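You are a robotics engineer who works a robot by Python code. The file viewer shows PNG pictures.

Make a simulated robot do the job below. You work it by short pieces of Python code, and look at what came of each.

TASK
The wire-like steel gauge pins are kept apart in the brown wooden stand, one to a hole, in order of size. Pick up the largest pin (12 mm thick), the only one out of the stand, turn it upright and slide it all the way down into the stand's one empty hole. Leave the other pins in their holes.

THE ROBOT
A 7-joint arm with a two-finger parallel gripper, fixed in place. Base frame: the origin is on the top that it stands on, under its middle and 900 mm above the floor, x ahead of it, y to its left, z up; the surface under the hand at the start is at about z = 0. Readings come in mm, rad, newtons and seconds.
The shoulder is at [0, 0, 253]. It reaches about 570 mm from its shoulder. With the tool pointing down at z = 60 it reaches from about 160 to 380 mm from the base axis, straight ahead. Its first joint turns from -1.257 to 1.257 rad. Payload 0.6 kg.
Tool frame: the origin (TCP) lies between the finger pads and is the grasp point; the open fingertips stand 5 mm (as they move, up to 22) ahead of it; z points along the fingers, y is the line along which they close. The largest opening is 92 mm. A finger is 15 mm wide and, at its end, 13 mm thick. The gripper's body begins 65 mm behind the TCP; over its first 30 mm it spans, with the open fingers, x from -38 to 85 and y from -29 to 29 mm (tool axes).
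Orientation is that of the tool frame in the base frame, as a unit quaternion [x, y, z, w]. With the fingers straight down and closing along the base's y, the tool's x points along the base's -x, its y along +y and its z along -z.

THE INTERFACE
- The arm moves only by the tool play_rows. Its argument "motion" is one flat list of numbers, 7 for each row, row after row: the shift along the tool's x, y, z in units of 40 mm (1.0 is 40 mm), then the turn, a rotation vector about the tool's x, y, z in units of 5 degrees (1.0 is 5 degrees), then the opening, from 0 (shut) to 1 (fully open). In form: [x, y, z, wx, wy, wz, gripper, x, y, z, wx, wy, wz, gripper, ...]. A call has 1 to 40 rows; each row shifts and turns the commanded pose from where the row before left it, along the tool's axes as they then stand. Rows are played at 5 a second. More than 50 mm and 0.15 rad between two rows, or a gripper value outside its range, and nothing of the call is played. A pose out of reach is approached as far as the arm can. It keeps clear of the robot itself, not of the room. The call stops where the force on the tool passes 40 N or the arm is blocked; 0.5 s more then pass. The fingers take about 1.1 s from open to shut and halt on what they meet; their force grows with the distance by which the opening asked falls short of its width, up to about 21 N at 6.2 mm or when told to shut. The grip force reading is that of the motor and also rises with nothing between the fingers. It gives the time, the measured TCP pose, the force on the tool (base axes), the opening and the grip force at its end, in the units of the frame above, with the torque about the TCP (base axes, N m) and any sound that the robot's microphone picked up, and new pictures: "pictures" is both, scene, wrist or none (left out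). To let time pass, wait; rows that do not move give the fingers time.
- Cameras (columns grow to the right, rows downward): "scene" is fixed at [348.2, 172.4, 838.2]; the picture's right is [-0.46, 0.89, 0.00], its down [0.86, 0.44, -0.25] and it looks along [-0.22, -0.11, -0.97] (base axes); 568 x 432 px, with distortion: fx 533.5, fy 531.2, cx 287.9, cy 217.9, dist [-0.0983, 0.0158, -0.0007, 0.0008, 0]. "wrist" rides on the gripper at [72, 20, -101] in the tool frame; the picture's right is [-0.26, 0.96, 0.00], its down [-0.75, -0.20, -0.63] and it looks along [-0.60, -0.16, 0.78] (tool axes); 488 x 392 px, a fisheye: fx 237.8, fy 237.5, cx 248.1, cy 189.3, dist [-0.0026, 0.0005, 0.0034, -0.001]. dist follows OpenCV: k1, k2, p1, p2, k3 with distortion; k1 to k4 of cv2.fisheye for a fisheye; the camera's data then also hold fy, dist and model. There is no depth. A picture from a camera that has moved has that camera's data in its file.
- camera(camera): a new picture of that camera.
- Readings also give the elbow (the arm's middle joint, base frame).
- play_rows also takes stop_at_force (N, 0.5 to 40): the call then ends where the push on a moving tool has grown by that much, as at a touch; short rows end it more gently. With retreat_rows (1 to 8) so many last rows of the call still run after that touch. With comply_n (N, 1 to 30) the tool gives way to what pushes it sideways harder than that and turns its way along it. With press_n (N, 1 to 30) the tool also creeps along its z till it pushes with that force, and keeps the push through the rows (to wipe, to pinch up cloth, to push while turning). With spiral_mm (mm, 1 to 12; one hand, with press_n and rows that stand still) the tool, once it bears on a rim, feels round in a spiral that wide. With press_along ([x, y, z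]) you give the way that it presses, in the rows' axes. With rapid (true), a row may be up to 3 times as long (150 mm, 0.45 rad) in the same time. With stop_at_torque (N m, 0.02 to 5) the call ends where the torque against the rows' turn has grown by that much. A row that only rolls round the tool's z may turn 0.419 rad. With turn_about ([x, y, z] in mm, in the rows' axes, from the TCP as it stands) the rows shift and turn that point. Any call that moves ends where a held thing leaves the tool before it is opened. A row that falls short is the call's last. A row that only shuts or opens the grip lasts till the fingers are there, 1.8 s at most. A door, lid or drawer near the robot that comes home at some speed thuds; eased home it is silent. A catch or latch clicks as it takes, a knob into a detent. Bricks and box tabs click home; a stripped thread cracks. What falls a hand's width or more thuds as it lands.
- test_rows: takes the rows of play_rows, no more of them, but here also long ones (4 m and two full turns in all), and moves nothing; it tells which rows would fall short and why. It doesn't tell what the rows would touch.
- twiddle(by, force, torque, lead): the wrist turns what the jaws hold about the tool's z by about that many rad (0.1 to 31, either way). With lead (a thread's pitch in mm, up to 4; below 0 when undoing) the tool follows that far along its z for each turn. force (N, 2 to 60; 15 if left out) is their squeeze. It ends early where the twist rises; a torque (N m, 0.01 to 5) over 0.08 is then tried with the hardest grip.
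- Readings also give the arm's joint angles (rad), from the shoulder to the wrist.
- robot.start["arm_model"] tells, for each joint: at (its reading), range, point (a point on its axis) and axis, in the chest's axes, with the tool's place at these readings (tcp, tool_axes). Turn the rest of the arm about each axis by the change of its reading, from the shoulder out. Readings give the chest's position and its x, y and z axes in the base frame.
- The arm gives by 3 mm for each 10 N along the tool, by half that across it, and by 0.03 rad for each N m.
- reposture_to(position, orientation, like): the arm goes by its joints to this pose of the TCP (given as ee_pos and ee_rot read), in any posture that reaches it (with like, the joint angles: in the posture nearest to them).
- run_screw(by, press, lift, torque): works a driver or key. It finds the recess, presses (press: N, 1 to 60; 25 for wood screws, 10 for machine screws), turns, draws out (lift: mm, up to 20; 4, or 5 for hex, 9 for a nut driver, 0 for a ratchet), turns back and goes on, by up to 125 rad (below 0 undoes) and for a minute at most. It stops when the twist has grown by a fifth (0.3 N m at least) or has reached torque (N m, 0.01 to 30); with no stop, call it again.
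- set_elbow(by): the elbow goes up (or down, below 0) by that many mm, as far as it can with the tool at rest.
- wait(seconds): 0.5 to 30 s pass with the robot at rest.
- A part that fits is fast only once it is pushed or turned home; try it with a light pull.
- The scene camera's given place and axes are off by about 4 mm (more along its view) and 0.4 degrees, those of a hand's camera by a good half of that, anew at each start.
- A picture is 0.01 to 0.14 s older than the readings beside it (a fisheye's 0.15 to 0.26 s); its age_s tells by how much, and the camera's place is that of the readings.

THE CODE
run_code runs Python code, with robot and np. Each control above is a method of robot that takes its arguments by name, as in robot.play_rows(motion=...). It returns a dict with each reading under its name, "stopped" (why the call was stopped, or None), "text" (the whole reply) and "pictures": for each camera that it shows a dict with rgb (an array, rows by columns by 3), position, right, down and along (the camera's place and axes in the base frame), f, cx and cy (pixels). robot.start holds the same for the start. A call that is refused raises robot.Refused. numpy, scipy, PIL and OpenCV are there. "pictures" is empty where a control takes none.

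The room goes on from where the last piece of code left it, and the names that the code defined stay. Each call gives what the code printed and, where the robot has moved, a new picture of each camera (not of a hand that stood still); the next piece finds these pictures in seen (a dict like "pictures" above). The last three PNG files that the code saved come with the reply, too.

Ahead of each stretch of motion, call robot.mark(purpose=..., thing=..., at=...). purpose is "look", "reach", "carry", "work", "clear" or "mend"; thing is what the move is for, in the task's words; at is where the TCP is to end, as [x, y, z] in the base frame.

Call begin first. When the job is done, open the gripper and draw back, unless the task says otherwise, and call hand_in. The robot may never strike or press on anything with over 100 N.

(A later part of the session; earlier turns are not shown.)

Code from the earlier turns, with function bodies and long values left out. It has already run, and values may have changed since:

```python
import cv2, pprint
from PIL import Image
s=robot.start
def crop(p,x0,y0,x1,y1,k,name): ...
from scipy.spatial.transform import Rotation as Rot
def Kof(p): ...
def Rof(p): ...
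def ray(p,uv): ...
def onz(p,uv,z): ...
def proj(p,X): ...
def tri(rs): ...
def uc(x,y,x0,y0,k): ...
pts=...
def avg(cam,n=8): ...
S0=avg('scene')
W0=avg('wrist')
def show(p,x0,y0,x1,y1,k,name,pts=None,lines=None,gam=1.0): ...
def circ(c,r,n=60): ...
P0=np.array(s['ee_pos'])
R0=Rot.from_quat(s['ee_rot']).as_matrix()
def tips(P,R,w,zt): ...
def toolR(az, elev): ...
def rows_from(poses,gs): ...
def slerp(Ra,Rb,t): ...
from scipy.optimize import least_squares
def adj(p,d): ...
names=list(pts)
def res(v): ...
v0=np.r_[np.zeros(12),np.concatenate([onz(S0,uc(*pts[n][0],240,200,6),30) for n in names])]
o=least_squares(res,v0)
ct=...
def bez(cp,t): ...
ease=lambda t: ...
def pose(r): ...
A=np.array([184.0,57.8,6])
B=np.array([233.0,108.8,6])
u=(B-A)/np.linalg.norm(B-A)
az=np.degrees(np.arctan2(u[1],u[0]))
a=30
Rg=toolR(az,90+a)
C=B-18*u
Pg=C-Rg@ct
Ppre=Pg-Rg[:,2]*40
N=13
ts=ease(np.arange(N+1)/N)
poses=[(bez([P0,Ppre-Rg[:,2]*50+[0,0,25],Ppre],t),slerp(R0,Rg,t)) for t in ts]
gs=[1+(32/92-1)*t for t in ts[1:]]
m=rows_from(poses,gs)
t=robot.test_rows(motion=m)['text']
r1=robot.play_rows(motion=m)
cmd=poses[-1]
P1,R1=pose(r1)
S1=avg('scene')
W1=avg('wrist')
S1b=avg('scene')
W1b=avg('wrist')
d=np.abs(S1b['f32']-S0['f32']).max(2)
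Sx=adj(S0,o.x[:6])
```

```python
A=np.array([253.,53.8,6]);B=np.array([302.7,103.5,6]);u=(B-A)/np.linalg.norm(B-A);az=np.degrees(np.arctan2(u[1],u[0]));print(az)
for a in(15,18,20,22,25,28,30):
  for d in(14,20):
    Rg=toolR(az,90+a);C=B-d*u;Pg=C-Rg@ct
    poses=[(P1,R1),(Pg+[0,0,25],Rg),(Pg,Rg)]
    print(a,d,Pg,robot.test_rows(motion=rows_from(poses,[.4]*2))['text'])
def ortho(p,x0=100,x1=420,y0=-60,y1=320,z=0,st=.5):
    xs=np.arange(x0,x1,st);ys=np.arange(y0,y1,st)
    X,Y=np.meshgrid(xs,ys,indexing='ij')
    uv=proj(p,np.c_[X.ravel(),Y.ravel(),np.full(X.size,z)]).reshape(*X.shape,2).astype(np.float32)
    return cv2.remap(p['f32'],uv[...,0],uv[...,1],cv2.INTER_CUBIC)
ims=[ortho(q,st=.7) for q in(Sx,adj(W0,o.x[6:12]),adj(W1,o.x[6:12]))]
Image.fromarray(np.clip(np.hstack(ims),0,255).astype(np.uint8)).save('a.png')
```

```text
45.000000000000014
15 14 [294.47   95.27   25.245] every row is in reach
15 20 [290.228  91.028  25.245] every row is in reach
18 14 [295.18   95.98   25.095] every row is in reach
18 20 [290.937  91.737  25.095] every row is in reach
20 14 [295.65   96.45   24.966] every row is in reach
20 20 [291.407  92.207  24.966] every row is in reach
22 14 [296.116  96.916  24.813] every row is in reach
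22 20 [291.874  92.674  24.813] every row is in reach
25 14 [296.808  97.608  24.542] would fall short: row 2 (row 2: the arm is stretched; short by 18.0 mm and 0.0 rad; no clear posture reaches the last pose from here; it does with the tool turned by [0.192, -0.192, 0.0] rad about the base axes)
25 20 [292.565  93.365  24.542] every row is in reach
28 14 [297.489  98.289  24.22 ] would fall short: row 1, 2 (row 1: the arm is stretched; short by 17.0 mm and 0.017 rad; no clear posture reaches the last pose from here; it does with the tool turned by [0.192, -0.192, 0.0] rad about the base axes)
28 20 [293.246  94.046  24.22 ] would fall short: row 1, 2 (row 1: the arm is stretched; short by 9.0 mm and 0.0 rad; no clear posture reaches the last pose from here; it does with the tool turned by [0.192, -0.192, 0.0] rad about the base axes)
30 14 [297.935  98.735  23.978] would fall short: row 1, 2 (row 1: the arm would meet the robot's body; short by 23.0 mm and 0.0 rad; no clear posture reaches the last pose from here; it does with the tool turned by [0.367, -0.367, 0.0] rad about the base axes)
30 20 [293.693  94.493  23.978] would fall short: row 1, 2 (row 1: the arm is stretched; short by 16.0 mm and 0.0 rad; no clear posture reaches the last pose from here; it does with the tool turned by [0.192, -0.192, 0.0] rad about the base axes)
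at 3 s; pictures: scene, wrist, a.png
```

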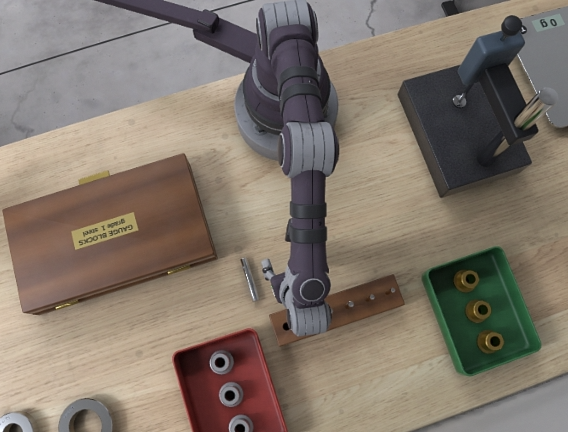

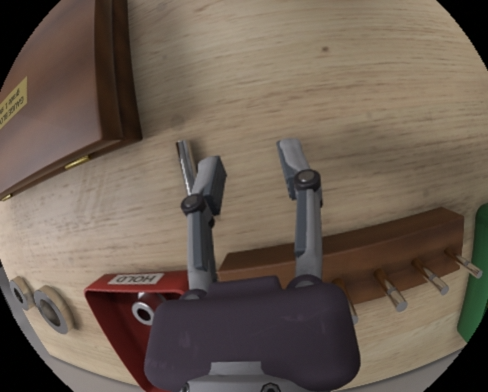

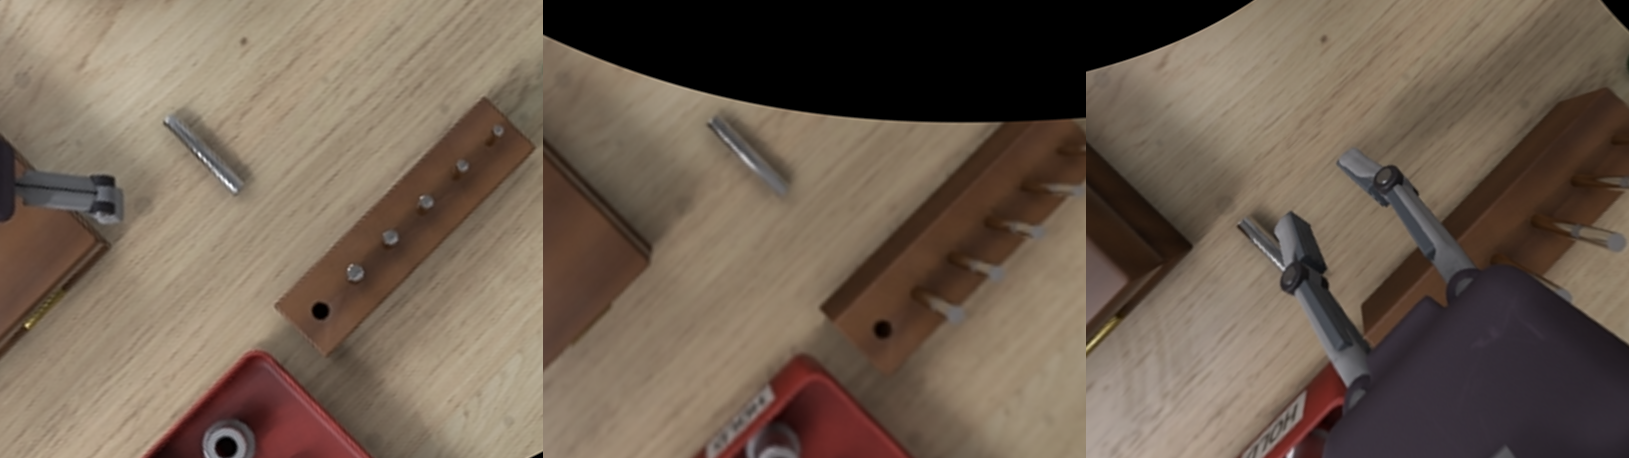

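```python
from scipy.ndimage import gaussian_filter, map_coordinates
def polymask(shape,polys,neg=()):
    m=np.zeros(shape[:2],np.uint8)
    for q in polys: cv2.fillPoly(m,[np.array(q,np.int32)],1)
    for q in neg: cv2.fillPoly(m,[np.array(q,np.int32)],0)
    return m
S0['mask']=polymask(S0['rgb'].shape,[[(2,325),(30,322),(225,268),(240,240),(208,190),(215,158),(290,168),(345,140),(350,60),(390,55),(392,100),(438,204),(540,175),(566,140),(566,360),(300,430),(262,325),(240,320),(166,350),(180,430),(125,430),(110,390),(2,400)]],[[(255,215),(280,212),(296,265),(270,272)],[(264,312),(397,269),(410,308),(279,352)],[(415,272),(505,238),(550,350),(460,385)]])
W0['mask']=polymask(W0['rgb'].shape,[[(90,3),(385,3),(326,84),(322,102),(279,155),(282,175),(345,210),(315,250),(275,270),(170,236),(258,76),(150,22),(130,28),(98,100),(90,178),(64,190),(66,90)]],[[(255,3),(315,25),(312,48),(254,22)],[(240,205),(292,205),(292,245),(250,268),(214,265),(214,232)]])
W1['mask']=polymask(W1['rgb'].shape,[[(133,4),(400,6),(450,50),(484,100),(484,198),(470,205),(440,203),(328,232),(326,170),(303,134),(272,136),(288,240),(226,249),(231,175),(222,151),(200,152),(196,135),(170,135),(180,200),(183,266),(100,270),(60,280),(4,270),(4,206),(147,143)]])
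def orth_g(p,grid,z,sig=(1.0,5.0),st=.5):
    X,Y=grid
    uv=proj(p,np.c_[X.ravel(),Y.ravel(),np.full(X.size,z)]).reshape(*X.shape,2).astype(np.float32)
    g=cv2.remap(np.log(p['f32'].mean(2)+5),uv[...,0],uv[...,1],cv2.INTER_CUBIC)
    m=cv2.remap(p['mask'],uv[...,0],uv[...,1],cv2.INTER_NEAREST).astype(np.float32)
    f=lambda s_:gaussian_filter(g*m,s_/st)/(gaussian_filter(m,s_/st)+1e-6)
    return ((f(sig[0])-f(sig[1]))*m).astype(np.float32),m
GX=np.meshgrid(np.arange(40,520,.5),np.arange(-250,330,.5),indexing='ij')
def matches(pa,pb,z=0,h=28,sr=10,step=40,thr=.7):
    ga,ma=orth_g(pa,GX,z);gb,mb=orth_g(pb,GX,z);out=[]
    for i in range(h+sr,ga.shape[0]-h-sr,step):
        for j in range(h+sr,ga.shape[1]-h-sr,step):
            if ma[i-h:i+h+1,j-h:j+h+1].mean()<.97 or mb[i-h:i+h+1,j-h:j+h+1].mean()<.97: continue
            c=cv2.matchTemplate(gb[i-h-sr:i+h+sr+1,j-h-sr:j+h+sr+1],ga[i-h:i+h+1,j-h:j+h+1],cv2.TM_CCOEFF_NORMED)
            k,l=np.unravel_index(c.argmax(),c.shape)
            if c[k,l]<thr or min(k,l)<1 or max(k,l)>2*sr-1: continue
            g=np.array([c[k+1,l]-c[k-1,l],c[k,l+1]-c[k,l-1]])/2
            hxy=(c[k+1,l+1]+c[k-1,l-1]-c[k+1,l-1]-c[k-1,l+1])/4
            H=-np.array([[c[k+1,l]+c[k-1,l]-2*c[k,l],hxy],[hxy,c[k,l+1]+c[k,l-1]-2*c[k,l]]])
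            if np.linalg.eigvalsh(H)[0]<=1e-5: continue
            d=np.linalg.solve(H,g)
            if np.abs(d).max()>2: continue
            Xa=np.array([GX[0][i,j],GX[1][i,j],z]);Xb=Xa+np.r_[(np.array([k,l])-sr+d)*.5,0]
            Wt=np.linalg.cholesky(H*4*3/(1.02-c[k,l])).T
            out.append((proj(pa,Xa)[0],proj(pb,Xb)[0],Wt,c[k,l],Xa,Xb-Xa))
    return out
M0=matches(adj(S0,o.x[:6]),adj(W0,o.x[6:12]));M1=matches(adj(S0,o.x[:6]),adj(W1,o.x[6:12]))
for M in(M0,M1):
    print(len(M))
    for q in M[::4]:print(q[4][:2],q[5][:2],round(float(q[3]),2),1/np.linalg.svd(q[2])[1])
show(W1,340,195,488,325,8,'a.png',gam=.8)
show(W1,170,130,330,225,8,'b.png',gam=.7)
```

```text
77
[159. -31.] [ 0.216 -1.483] 0.91 [0.446 0.947]
[219. 149.] [-0.173 -1.877] 0.97 [0.209 1.111]
[239. 149.] [-0.437 -1.546] 0.92 [0.294 1.03 ]
[259. 149.] [-0.51  -1.435] 0.83 [0.395 1.304]
[279. 109.] [-0.336 -1.397] 0.87 [0.354 1.348]
[299.  89.] [-0.409 -1.297] 0.89 [0.33  0.934]
[319.  69.] [-0.595 -1.33 ] 0.89 [0.364 1.301]
[339.  29.] [-0.092 -1.614] 0.78 [0.459 1.728]
[359.   9.] [-0.331 -1.254] 0.84 [0.41  1.341]
[379. -11.] [-0.259 -1.415] 0.82 [0.471 1.187]
[399. -31.] [-0.144 -1.383] 0.8 [0.5   1.591]
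[419. -51.] [ 0.525 -1.916] 0.79 [0.574 1.57 ]
[439. -91.] [ 0.794 -2.017] 0.82 [0.513 1.66 ]
[439. -11.] [-0.053 -1.36 ] 0.96 [0.234 1.055]
[459. -51.] [ 0.153 -1.703] 0.87 [0.398 1.39 ]
[ 479. -131.] [ 0.735 -1.563] 0.82 [0.505 1.945]
[479. -51.] [ 0.103 -1.566] 0.91 [0.336 1.111]
[ 499. -131.] [ 0.306 -1.29 ] 0.73 [0.582 2.398]
[499. -51.] [ 0.453 -1.544] 0.89 [0.365 1.503]
[499.  29.] [-0.421 -0.932] 0.89 [0.441 1.819]
93
[ 79. 149.] [-1.875 -4.743] 0.98 [0.184 0.718]
[ 99. 169.] [-2.011 -4.642] 0.97 [0.163 0.656]
[119. 109.] [-1.521 -4.143] 0.99 [0.193 0.257]
[119. 189.] [-2.24  -4.506] 0.97 [0.183 0.643]
[139.  89.] [-1.489 -3.896] 0.97 [0.183 0.53 ]
[139. 169.] [-2.25  -4.047] 0.96 [0.196 0.65 ]
[139. 269.] [-3.346 -4.666] 0.97 [0.176 0.765]
[159. 109.] [-1.553 -3.868] 0.97 [0.219 0.598]
[159. 189.] [-2.487 -3.947] 0.89 [0.307 1.129]
[179. -11.] [-0.297 -4.002] 0.96 [0.255 0.762]
[179. 169.] [-2.278 -3.571] 0.92 [0.278 1.052]
[199.  29.] [-0.865 -3.361] 0.95 [0.259 0.723]
[219.  49.] [-1.009 -2.919] 0.93 [0.333 0.831]
[299.  49.] [-0.693 -2.401] 0.94 [0.242 0.904]
[339.  29.] [-0.509 -1.876] 0.79 [0.364 1.66 ]
[359.  29.] [-0.388 -1.5  ] 0.81 [0.35  1.313]
[399. -11.] [ 1.018 -1.853] 0.72 [0.51  1.694]
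[419.   9.] [ 0.761 -1.12 ] 0.94 [0.256 1.175]
[439. -31.] [ 1.377 -1.134] 0.79 [0.497 1.972]
[459. -91.] [ 3.071 -2.147] 0.82 [0.529 1.961]
[459. -11.] [ 1.254 -0.998] 0.92 [0.362 0.973]
[479. -91.] [ 3.118 -1.842] 0.85 [0.482 1.378]
[ 499. -131.] [ 3.097 -1.121] 0.83 [0.414 2.165]
[499. -51.] [ 2.18  -0.639] 0.82 [0.433 1.94 ]
at 3 s; pictures: a.png, b.png
```

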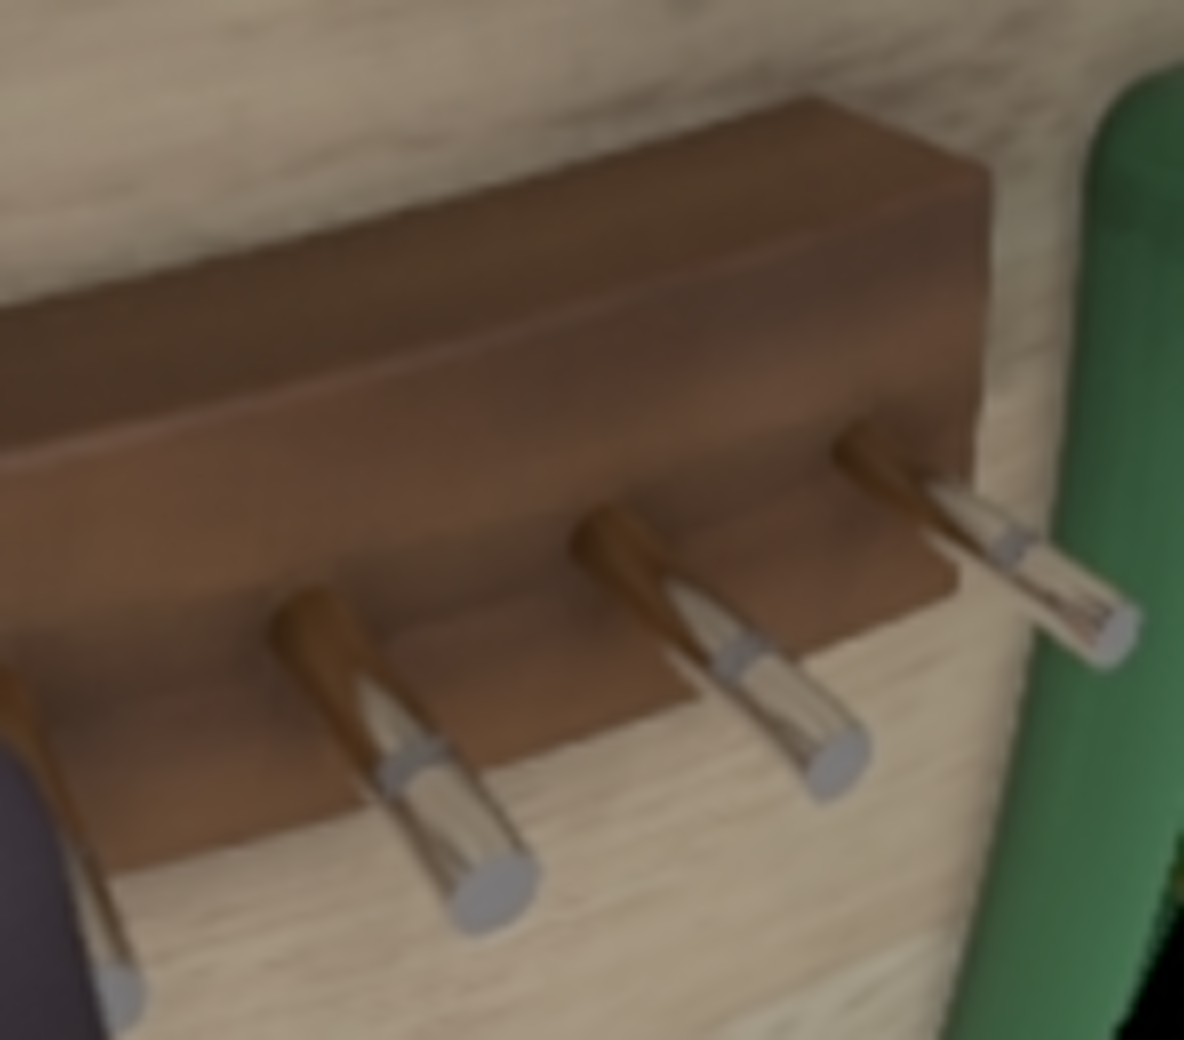

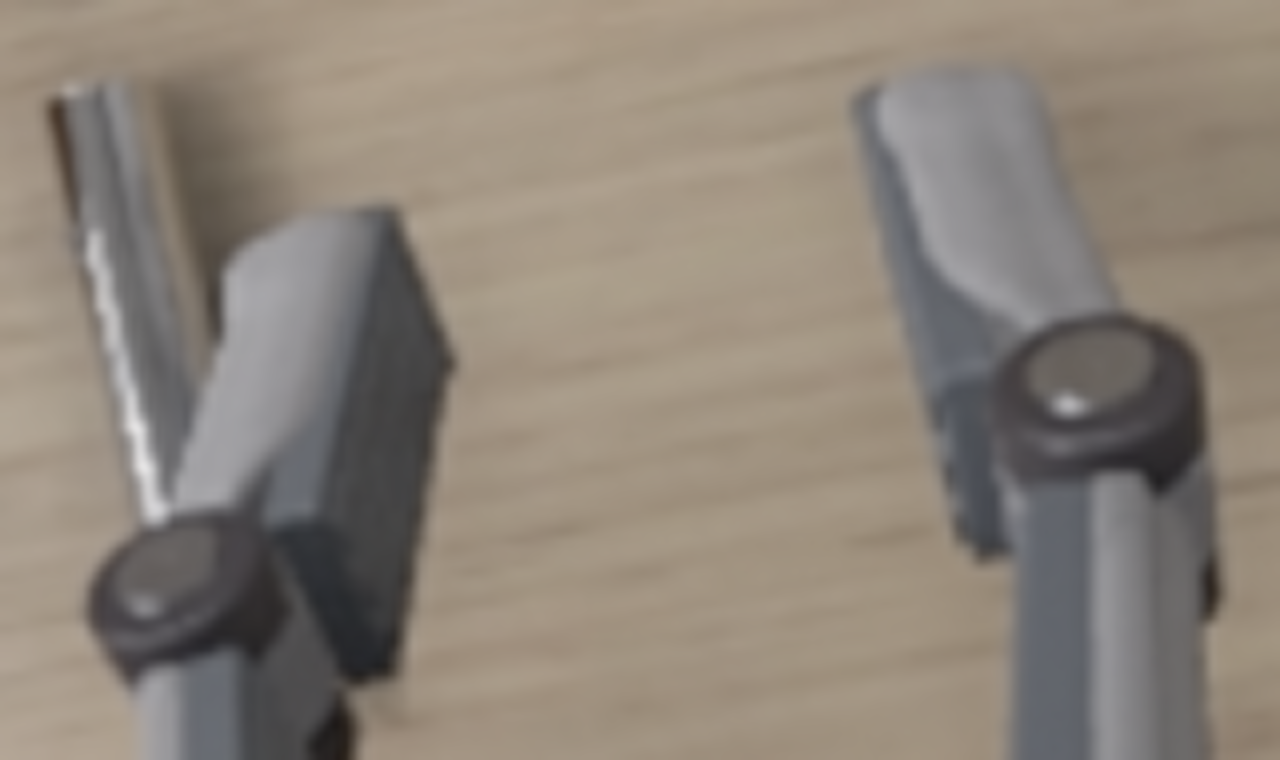

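```python
Rm=Rot.from_matrix([R0.T@Rof(W0),R1.T@Rof(W1)]).mean().as_matrix();tm=np.array([72.,20,-101])
print(Rm.T,np.degrees(Rot.from_matrix((R0.T@Rof(W0)).T@(R1.T@Rof(W1))).as_rotvec()))
def wcam(p,P,R,d):
    q=dict(p);q['position']=P+R@(tm+d[:3]);q['right'],q['down'],q['along']=(R@Rm@Rot.from_rotvec(np.radians(d[3:])).as_matrix()).T;return q
def rays(p,uv):
    pt=np.array(uv,float).reshape(-1,1,2)
    n=(cv2.fisheye.undistortPoints if p['model']=='fisheye' else cv2.undistortPoints)(pt,Kof(p),np.array(p['dist'],float))[:,0]
    return np.c_[n,np.ones(len(n))]@Rof(p).T
def onzs(p,uv,z):
    d=rays(p,uv);return p['position']+d*((z-p['position'][2])/d[:,2])[:,None]
views=[dict(W=W0,P=P0,R=R0,M=M0),dict(W=W1,P=P1,R=R1,M=M1)]
obs={n:{'S':uc(*pts[n][0],240,200,6),0:uc(*pts[n][1],240,0,6)} for n in names if not n.startswith('pin')}
obs['p9'][1]=uc(495,890,340,195,8);obs['p8'][1]=uc(837,765,340,195,8);obs['p7'][1]=uc(1114,637,340,195,8)
obs['c3']={'S':uc(920,445,240,200,6),1:uc(991,170,340,195,8)}
fing=[(0,[7.5,-1],uc(228,252,110,120,4)),(0,[-7.5,-1],uc(272,328,110,120,4)),(1,[7.5,-1],uc(392,205,170,130,8)),(1,[-7.5,-1],uc(456,362,170,130,8)),(1,[7.5,1],uc(850,92,170,130,8))]
def unpack(v):
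    nv=len(views);cams={'S':adj(S0,v[:6])};T=[]
    for i,w in enumerate(views):
        d=v[17+6*i:23+6*i];P=w['P']+d[:3];R=Rot.from_rotvec(np.radians(d[3:])).as_matrix()@w['R'];T.append((P,R));cams[i]=wcam(w['W'],P,R,v[6:12])
    return cams,T,dict(zip(obs,v[17+6*nv:].reshape(-1,3)))
def res2(v):
    cams,T,X=unpack(v);zt=v[12]
    r=[v[:6]/[4,4,7,.4,.4,.4],v[6:12]/[2,2,2,.25,.25,.25],[zt/2,(v[13]-92)/.7,(v[14]-33.3)/1,(v[15]-5)/.5,(v[16]-21)/.8]]
    for i,w in enumerate(views):
        P,R=T[i]
        r+=[v[17+6*i:23+6*i]/[.6,.6,.6,.15,.15,.15],(P+R@tm-w['W']['position'])/.6,np.degrees(Rot.from_matrix(Rof(w['W']).T@R@Rm).as_rotvec())/.15]
        if len(w['M']):
            e=onzs(cams['S'],[q[0] for q in w['M']],zt)-onzs(cams[i],[q[1] for q in w['M']],zt)
            r.append(np.einsum('nij,nj->ni',np.array([q[2] for q in w['M']]),e[:,:2]).ravel())
    for n,ob in obs.items():
        for c,uv in ob.items(): r.append((proj(cams[c],X[n])[0]-uv)/(.6 if n[0]=='c' else .3))
    for i,(x,sg),uv in fing:
        P,R=T[i];r.append((proj(cams[i],P+R@[x,sg*v[13+i]/2,v[15+i]])[0]-uv)/.7)
    return np.concatenate(r)
v0=np.r_[o.x[:6],np.zeros(7),92,33.3,5,21,np.zeros(12),np.concatenate([onz(Sx,obs[n]['S'],50) for n in obs])]
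for it in range(2):
    o2=least_squares(res2,v0,loss='soft_l1');v0=o2.x;cams,T,X=unpack(o2.x)
    if it==0:
        for i,w in enumerate(views): w['M']=matches(cams['S'],cams[i],o2.x[12],sr=5)
sd=np.sqrt(np.diag(np.linalg.inv(o2.jac.T@o2.jac)))
print(o2.cost,len(o2.fun));print(o2.x[:29]);print(sd[:29]);print(o2.fun[-10:])
for n in X:print(n,X[n])
zt=o2.x[12]
A=onz(cams['S'],uc(262,146,220,245,11),zt+6);B=onz(cams['S'],uc(398,610,220,245,11),zt+6);print(A,B,np.linalg.norm(B-A),onz(cams[1],uc(100,90,170,130,8),zt+6))
def cyl(p,A,B,r=6):
    ax=(B-A)/np.linalg.norm(B-A);n=np.cross(ax,A-p['position']);n/=np.linalg.norm(n);b=np.cross(ax,n);t=np.linspace(0,2*np.pi,40)[:,None];l=np.linspace(0,1,10)[:,None]
    return [A+r*(n*np.cos(t)+b*np.sin(t)),B+r*(n*np.cos(t)+b*np.sin(t)),A+(B-A)*l+r*n,A+(B-A)*l-r*n]
S1c=adj(S1b,o2.x[:6])
show(S1c,225,248,275,308,16,'a.png',None,cyl(S1c,A,B));show(cams[1],160,130,225,225,11,'b.png',None,cyl(cams[1],A,B),.8)
am=s['arm_model']
def fk(q,all=False):
    R=np.eye(3);t=np.array([0,0,253.]);ps=[]
    for qi,a0,pt,ax in zip(q,am['at'],am['point'],am['axis']):
        ps.append(R@pt+t);ax=np.array(ax)/np.linalg.norm(ax)
        Rj=Rot.from_rotvec(ax*(qi-a0)).as_matrix();t=t+R@(np.array(pt)-Rj@pt);R=R@Rj
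    out=(R@am['tcp']+t,R@np.array(am['tool_axes']).T)
    return out+(ps,) if all else out
print(fk(r1['joint angles'])[0],P1,T[1][0])
```

```text
[[-0.263  0.965 -0.001]
 [-0.753 -0.206 -0.625]
 [-0.603 -0.163  0.781]] [0.031 0.004 0.044]
30.312673969619176 477
[ 1.797  1.444 -1.526 -0.374  0.374 -0.192 -1.089 -2.336  1.786  0.037
  0.193 -0.01  -1.694 93.391 33.95   4.72  21.101  0.407  0.354 -0.184
 -0.11   0.121  0.197  0.296  0.475  0.464  0.045 -0.039 -0.356]
[2.468 2.422 2.527 0.163 0.171 0.207 0.763 0.466 1.186 0.107 0.111 0.185
 1.681 1.288 0.621 0.524 0.64  0.586 0.592 0.439 0.117 0.108 0.156 0.436
 0.477 0.467 0.098 0.089 0.175]
[ 0.703 -0.203  0.749 -0.001 -0.097 -0.432 -0.251  0.191 -0.754  0.469]
hole [317.631 162.285  34.028]
p11 [294.803 184.557  77.639]
p10 [272.232 207.213  76.706]
p9 [249.125 229.551  76.763]
p8 [226.756 252.511  76.417]
p7 [204.128 275.233  76.288]
c1 [314.252 131.98   31.131]
c2 [347.701 166.73   33.356]
c3 [173.291 271.324  32.592]
[252.543  52.607   4.306] [302.592 101.348   4.306] 69.86133422528246 [253.278  52.229   4.306]
[239.567 116.352  59.237] [240.  116.1  58.9] [240.296 116.575  59.364]
at 3 s; pictures: a.png, b.png
```

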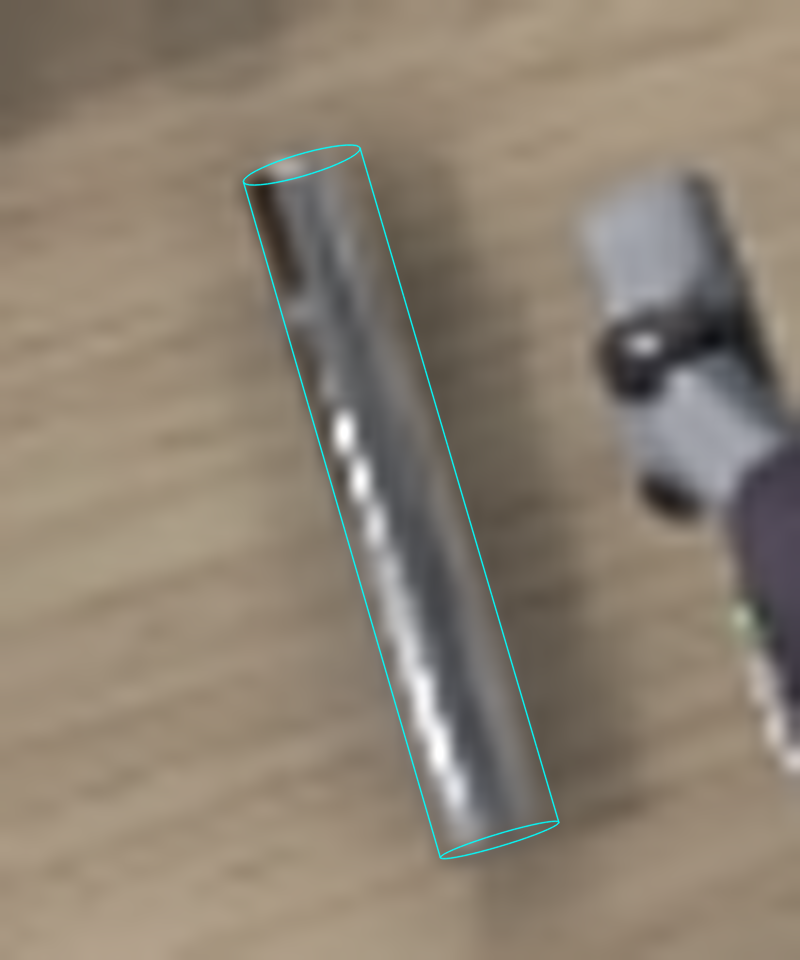

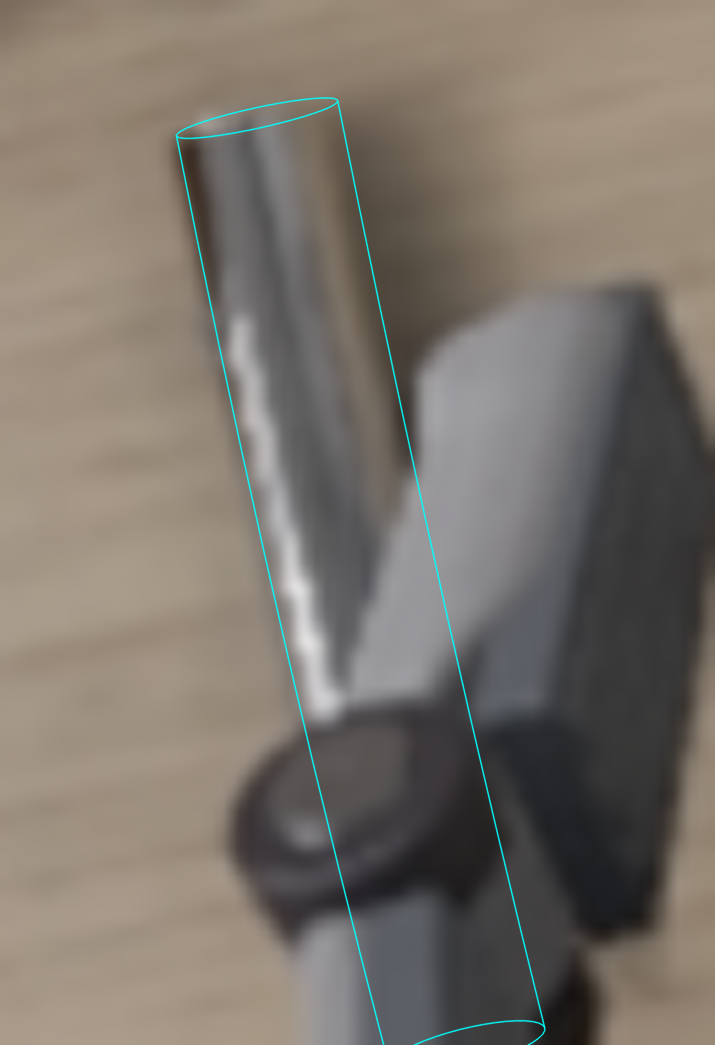

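```python
A=np.array([252.9,52.7,6]);B=np.array([302.7,101.6,6]);u=(B-A)/np.linalg.norm(B-A);az=np.degrees(np.arctan2(u[1],u[0]));print(az)
a=22;Rg=toolR(az,90+a);ct=np.array([-1.0,0,18.9]);C=B-15*u;Pg=C-Rg@ct;print(Pg)
Ppre=Pg+[0,0,19]
for az2 in(35,40,45,50):
    Ri=toolR(az2,a);Pi=np.array([317.6,162.3,60])-Ri@ct
    ps=[cmd,(Ppre,Rg),(Pg,Rg),(Pg+[-10,-10,40],Rg),(Pi+[0,0,45],Ri),(Pi,Ri),(Pi-Ri[:,2]*30+[0,0,20],Ri)]
    print(az2,Pi,robot.test_rows(motion=rows_from(ps,[.4]*6))['text'])
N=7;ts=ease(np.arange(N+1)/N)
poses=[(bez([cmd[0],Ppre+[-3,0,18],Ppre],t),slerp(cmd[1],Rg,min(1,t*1.3))) for t in ts]
m=rows_from(poses,[32/92]*N);t=robot.test_rows(motion=m)['text'];print(t)
assert 'every row' in t
robot.mark(purpose='reach',thing='largest gauge pin (12 mm)',at=[float(v) for v in Pg])
r2=robot.play_rows(motion=m);print(r2['text']);cmd=poses[-1]
P2,R2=pose(r2);print(P2-cmd[0],np.degrees(Rot.from_matrix(cmd[1].T@R2).as_rotvec()),fk(r2['joint angles'])[0])
S2=adj(avg('scene'),o2.x[:6]);W2=avg('wrist');W2c=wcam(W2,P2,R2,o2.x[6:12]);print(W2['position']-R2@tm)
show(W2c,170,50,330,230,6,'a.png',None,tips(P2,R2,r2['width'],21)+cyl(W2c,A,B),0.8)
show(S2,190,220,330,380,6,'b.png',None,cyl(S2,A,B))
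```

```text
44.477560563041266
[296.387  95.401  23.898]
35 [302.939 152.034  66.153] every row is in reach
40 [303.889 150.795  66.153] every row is in reach
45 [304.944 149.644  66.153] every row is in reach
50 [306.095 148.589  66.153] every row is in reach
every row is in reach
time_s: 4.8
ee_pos: [296.6, 95.7, 42.5]
ee_rot: [-0.372, 0.908, -0.074, -0.178]
force: [0.3, 0.2, -0.9]
moment: [0.0, -0.03, 0.02]
width: 33.3
grip_force: 0.1
joint angles: [-0.431, 1.386, -0.157, 0.586, -0.098, 1.529, -0.305]
elbow: [177.1, 75.2, 266.7]
joints allow a turn about the tool's z of: [3.84, -3.142]
chest position: [0.5, 0.1, 253.4]
chest axes: [[1.0, 0.0, 0.0], [0.0, 1.0, 0.0], [0.0, 0.0, 1.0]]
[ 0.213  0.299 -0.398] [ 0.142  0.228 -0.052] [296.174  96.176  42.536]
[298.461  95.449  42.608]
at 5 s; pictures: scene, wrist, a.png, b.png
```

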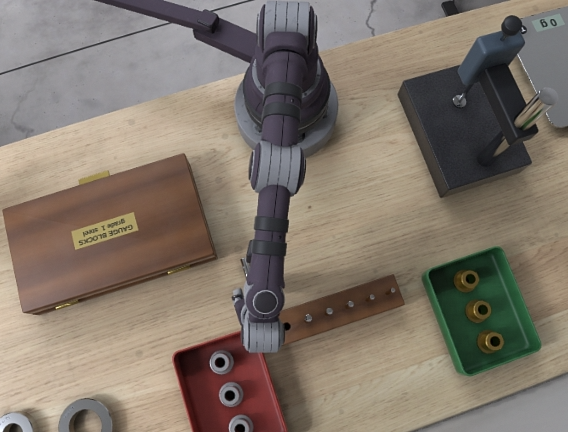

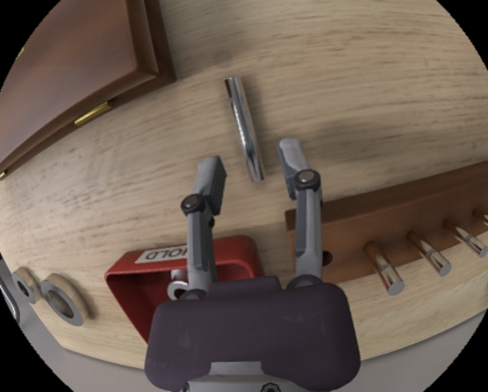

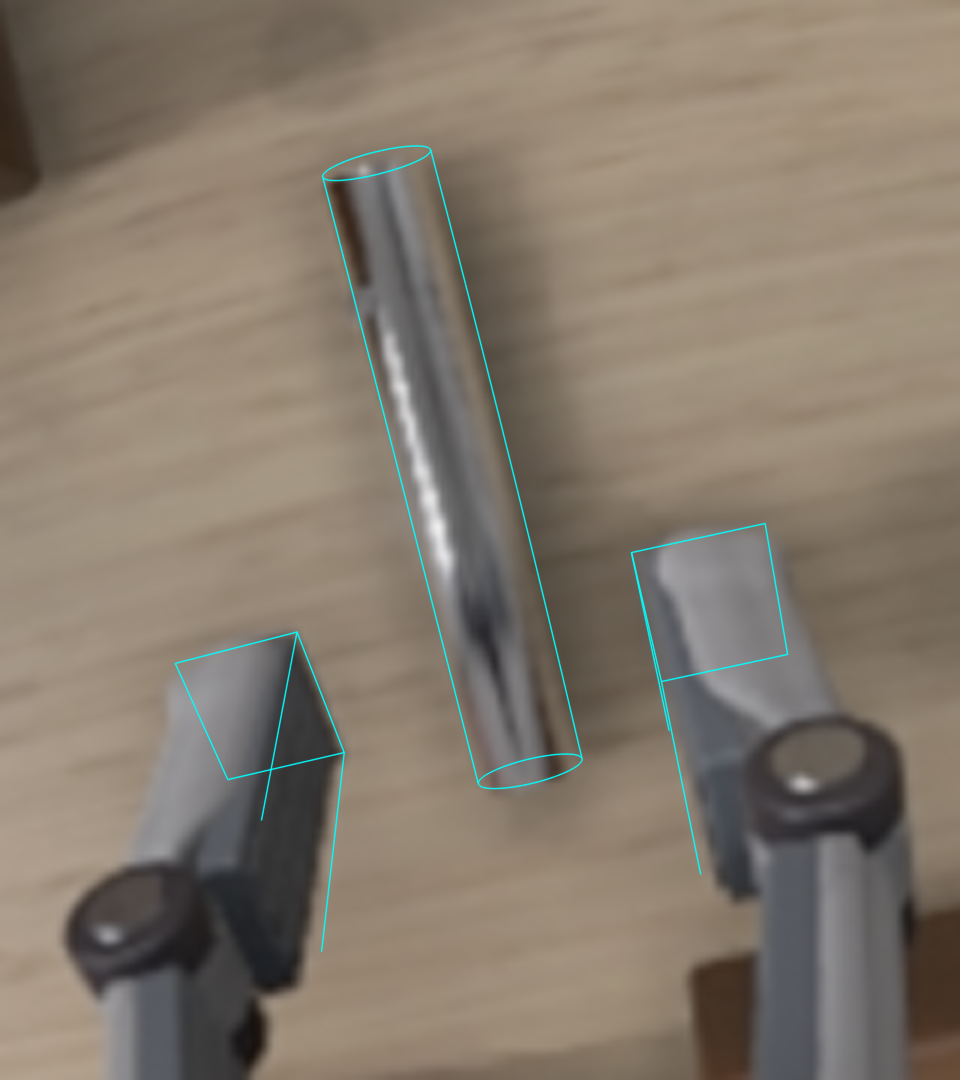

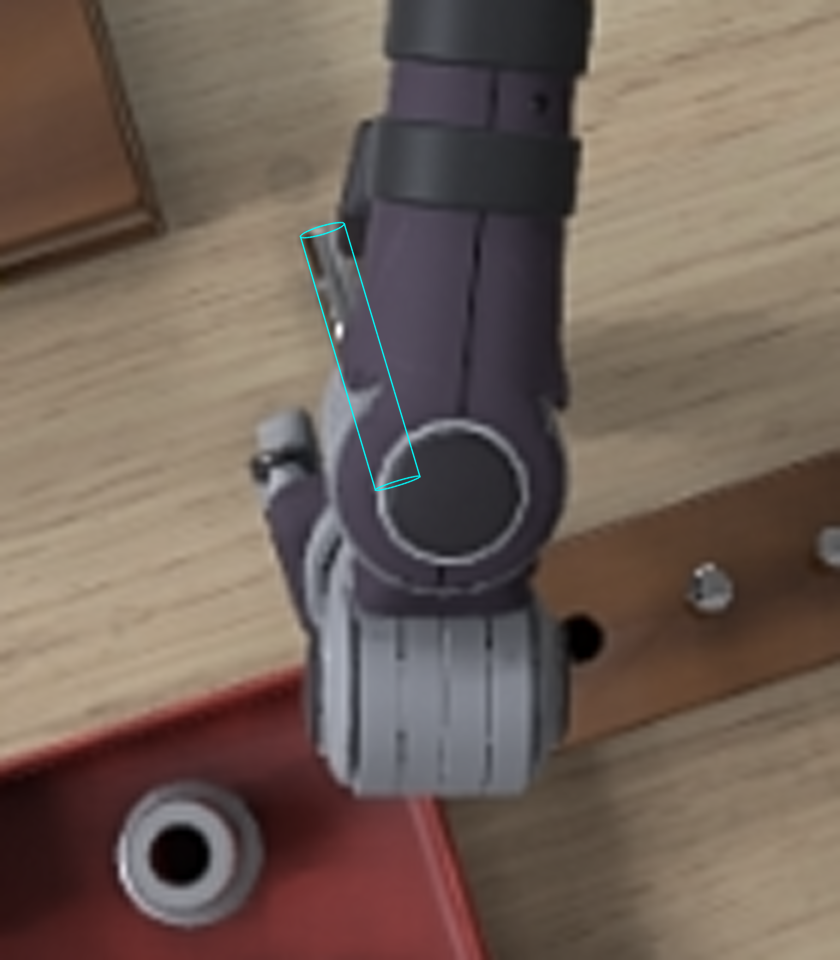

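```python
Pg2=Pg+[0.1,-0.1,0.2]
poses=[(cmd[0]+(Pg2-cmd[0])*t,Rg) for t in(0,.35,.75,.95,1)]
m=rows_from(poses,[32/92,32/92,26/92,22/92])+[0,0,0,0,0,0,0]
r3=robot.play_rows(motion=m);print(r3['text']);cmd=poses[-1]
P3,R3=pose(r3);print(P3-cmd[0],np.degrees(Rot.from_matrix(cmd[1].T@R3).as_rotvec()),fk(r3['joint angles'])[0])
W3=avg('wrist');W3c=wcam(W3,P3,R3,o2.x[6:12]);print(W3['position']-R3@tm)
show(W3c,170,50,330,230,6,'a.png',None,tips(P3,R3,12,22)+cyl(W3c,A,B),0.8)
show(W3c,170,50,330,230,6,'b.png',None,None,0.8)
```

```text
time_s: 6.6
ee_pos: [295.4, 95.1, 24.5]
ee_rot: [-0.372, 0.908, -0.074, -0.178]
force: [-0.3, -0.4, 0.3]
moment: [0.01, 0.01, 0.01]
width: 11.9
grip_force: 21.5
joint angles: [-0.426, 1.468, -0.154, 0.518, -0.087, 1.515, -0.307]
elbow: [175.4, 75.6, 250.4]
joints allow a turn about the tool's z of: [3.84, -2.967]
chest position: [0.5, 0.1, 253.4]
chest axes: [[1.0, 0.0, 0.0], [0.0, 1.0, 0.0], [0.0, 0.0, 1.0]]
[-1.087 -0.201  0.402] [ 0.142  0.228 -0.052] [296.088  95.655  24.201]
[296.461  95.649  25.508]
at 7 s; pictures: scene, wrist, a.png, b.png
```

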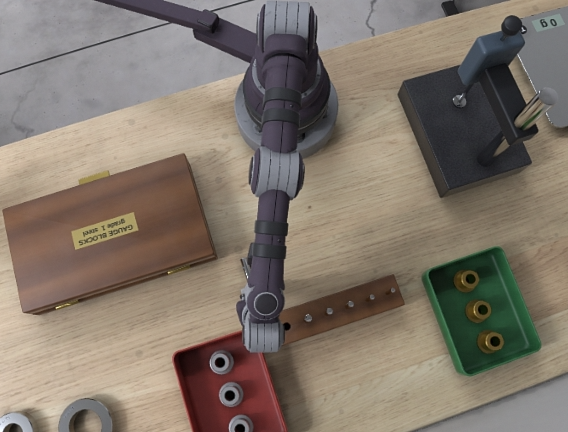

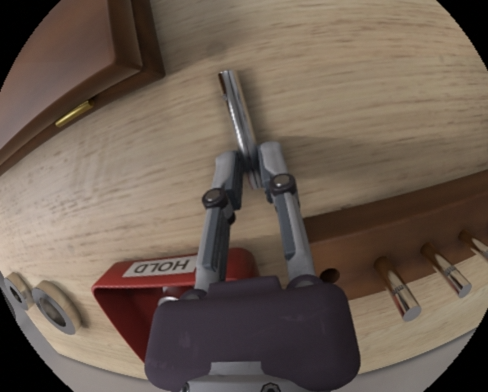

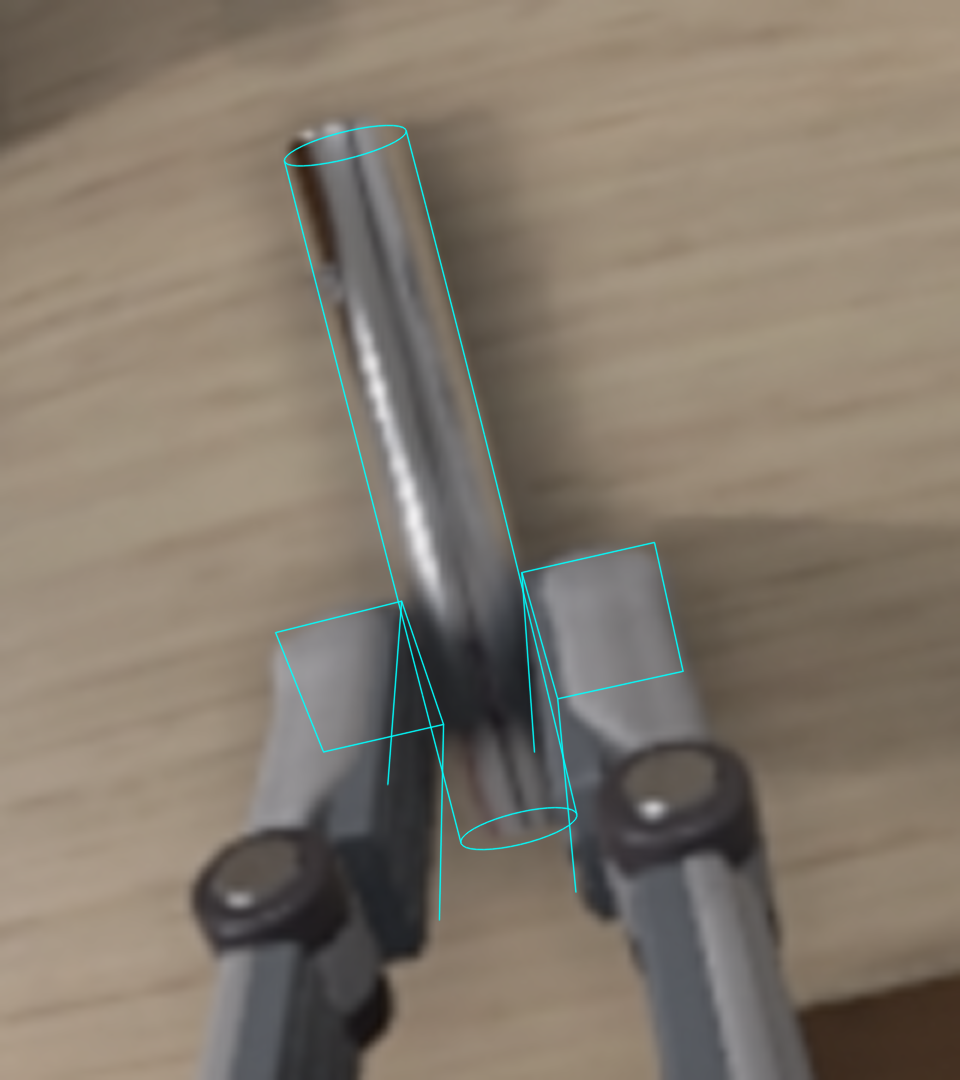

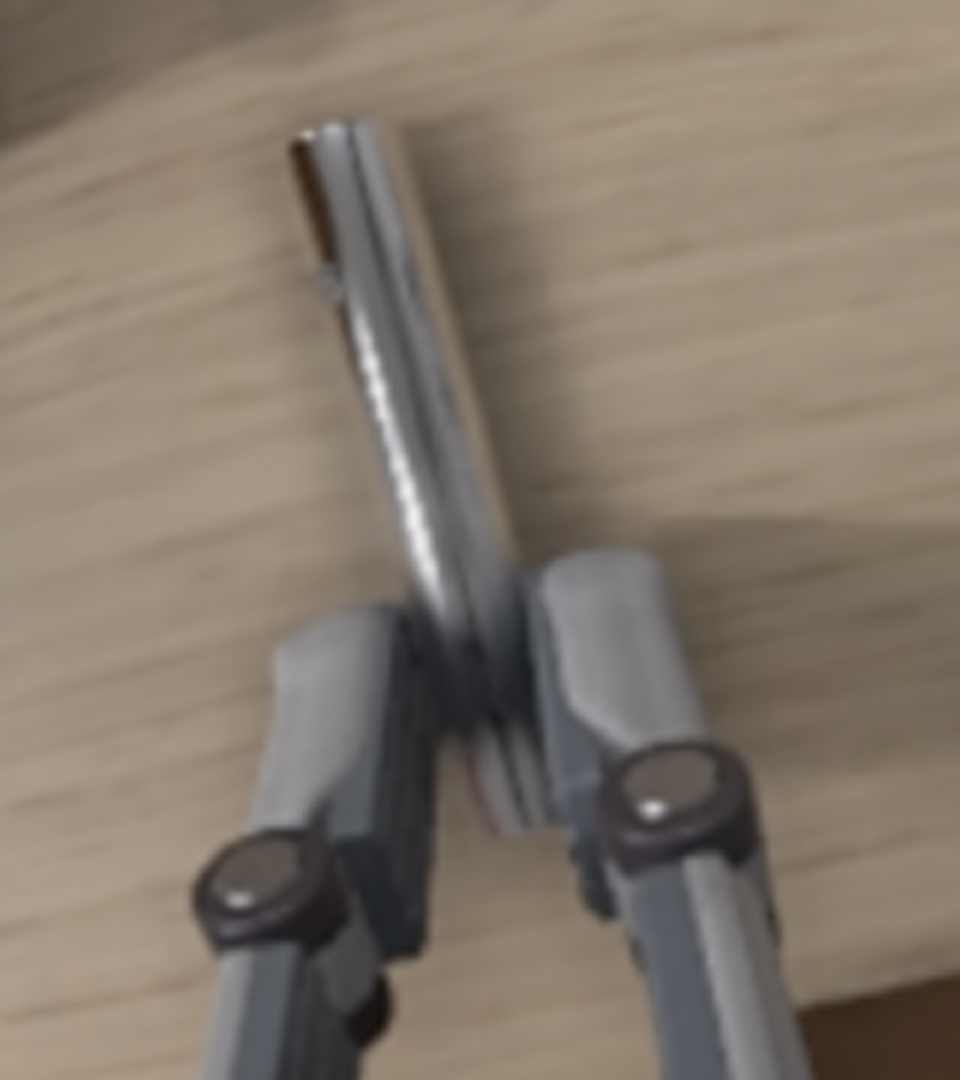

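```python
tipT=Rg.T@(A-Pg2);topT=Rg.T@(B-Pg2);print(tipT,topT)
H=np.array([317.6,162.3,33.])
Ri=toolR(45,a);Ph=H+[0,0,12]-Ri@tipT
N=21;tt=np.arange(N+1)/N
poses=[(bez([Pg2,Pg2+[-8,-3,85],Ph+[-2,-22,32],Ph],ease(t)*.7+.3*t),slerp(Rg,Ri,ease((t-.06)/.88))) for t in tt]
for P,R in poses: print(P,P+R@tipT,P+R@[98,22,-112])
m=rows_from(poses,[0]*N);print(np.abs(np.array(m).reshape(-1,7)).max(0));t=robot.test_rows(motion=m)['text'];print(t)
assert 'every row' in t
robot.mark(purpose='carry',thing="largest gauge pin to the stand's empty hole",at=[float(v) for v in Ph-[0,0,40]])
r4=robot.play_rows(motion=m);print(r4['text']);cmd=poses[-1]
P4,R4=pose(r4);print(P4-cmd[0],np.degrees(Rot.from_matrix(cmd[1].T@R4).as_rotvec()),fk(r4['joint angles'])[0])
S4=avg('scene');S4c=adj(S4,o2.x[:6]);W4=avg('wrist');W4c=wcam(W4,P4,R4,o2.x[6:12]);print(W4['position']-R4@tm)
show(W4c,160,10,340,200,6,'a.png',None,cyl(W4c,P4+R4@tipT,P4+R4@topT)+[circ(H,6.2)],0.8)
show(S4c,250,285,340,360,12,'b.png',None,[circ(P4+R4@topT,6),circ(H,6.2)])
```

```text
[49.731  0.141 39.612] [-14.981   0.141  13.467]
[296.487  95.301  24.098] [252.9  52.7   6. ] [246.176  76.733 164.654]
[296.073  95.175  28.682] [252.485  52.574  10.584] [245.762  76.606 169.238]
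[295.556  95.122  35.021] [252.051  52.6    16.545] [244.627  75.939 175.271]
[295.015  95.267  42.851] [251.898  53.118  22.685] [241.322  73.336 181.661]
[294.535  95.746  51.826] [252.189  54.343  28.698] [236.01   69.008 187.811]
[294.202  96.695  61.538] [253.118  56.515  34.336] [229.055  63.366 192.98 ]
[294.09   98.224  71.543] [254.878  59.868  39.394] [220.942  56.925 196.345]
[294.248 100.406  81.387] [257.627  64.581  43.733] [212.255  50.283 197.131]
[294.698 103.261  90.641] [261.446  70.739  47.294] [203.636  44.077 194.742]
[295.427 106.753  98.927] [266.314  78.298  50.089] [195.725  38.917 188.871]
[296.393 110.793 105.939] [272.092  87.074  52.188] [189.088  35.318 179.568]
[297.53  115.244 111.468] [278.533  96.755  53.679] [184.135  33.62  167.244]
[298.759 119.941 115.408] [285.314 106.934  54.644] [181.067  33.939 152.616]
[299.995 124.7   117.763] [292.072 117.154  55.133] [179.847  36.148 136.603]
[301.16  129.345 118.641] [298.459 126.967  55.164] [180.216  39.891 120.204]
[302.194 133.716 118.241] [304.174 135.976  54.733] [181.745  44.654 104.386]
[303.057 137.683 116.835] [308.992 143.866  53.836] [183.916  49.834  90.002]
[303.734 141.154 114.74 ] [312.772 150.418  52.492] [186.203  54.836  77.758]
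[304.23  144.074 112.295] [315.445 155.499  50.765] [188.146  59.144  68.213]
[304.568 146.418 109.829] [316.997 159.049  48.77 ] [189.408  62.378  61.795]
[304.781 148.189 107.635] [317.479 161.086  46.686] [189.837  64.357  58.727]
[304.903 149.403 105.949] [317.6 162.3  45. ] [189.958  65.571  57.04 ]
[0.138 0.063 0.249 0.004 1.528 0.009 0.   ]
every row is in reach
time_s: 11.3
ee_pos: [304.9, 150.3, 106.4]
ee_rot: [-0.316, 0.768, 0.213, 0.514]
force: [0.5, 0.2, -0.1]
moment: [-0.01, 0.0, -0.04]
width: 11.9
grip_force: 21.2
joint angles: [0.031, 0.984, -0.045, 2.225, -1.157, -0.695, -1.321]
elbow: [172.2, -7.4, 338.8]
joints allow a turn about the tool's z of: [4.538, -1.745]
chest position: [0.5, 0.1, 253.4]
chest axes: [[1.0, 0.0, 0.0], [0.0, 1.0, 0.0], [0.0, 0.0, 1.0]]
[-0.003  0.897  0.451] [0.117 0.358 0.191] [305.114 150.188 105.545]
[305.428 150.413 105.02 ]
at 11 s; pictures: scene, wrist, a.png, b.png
```

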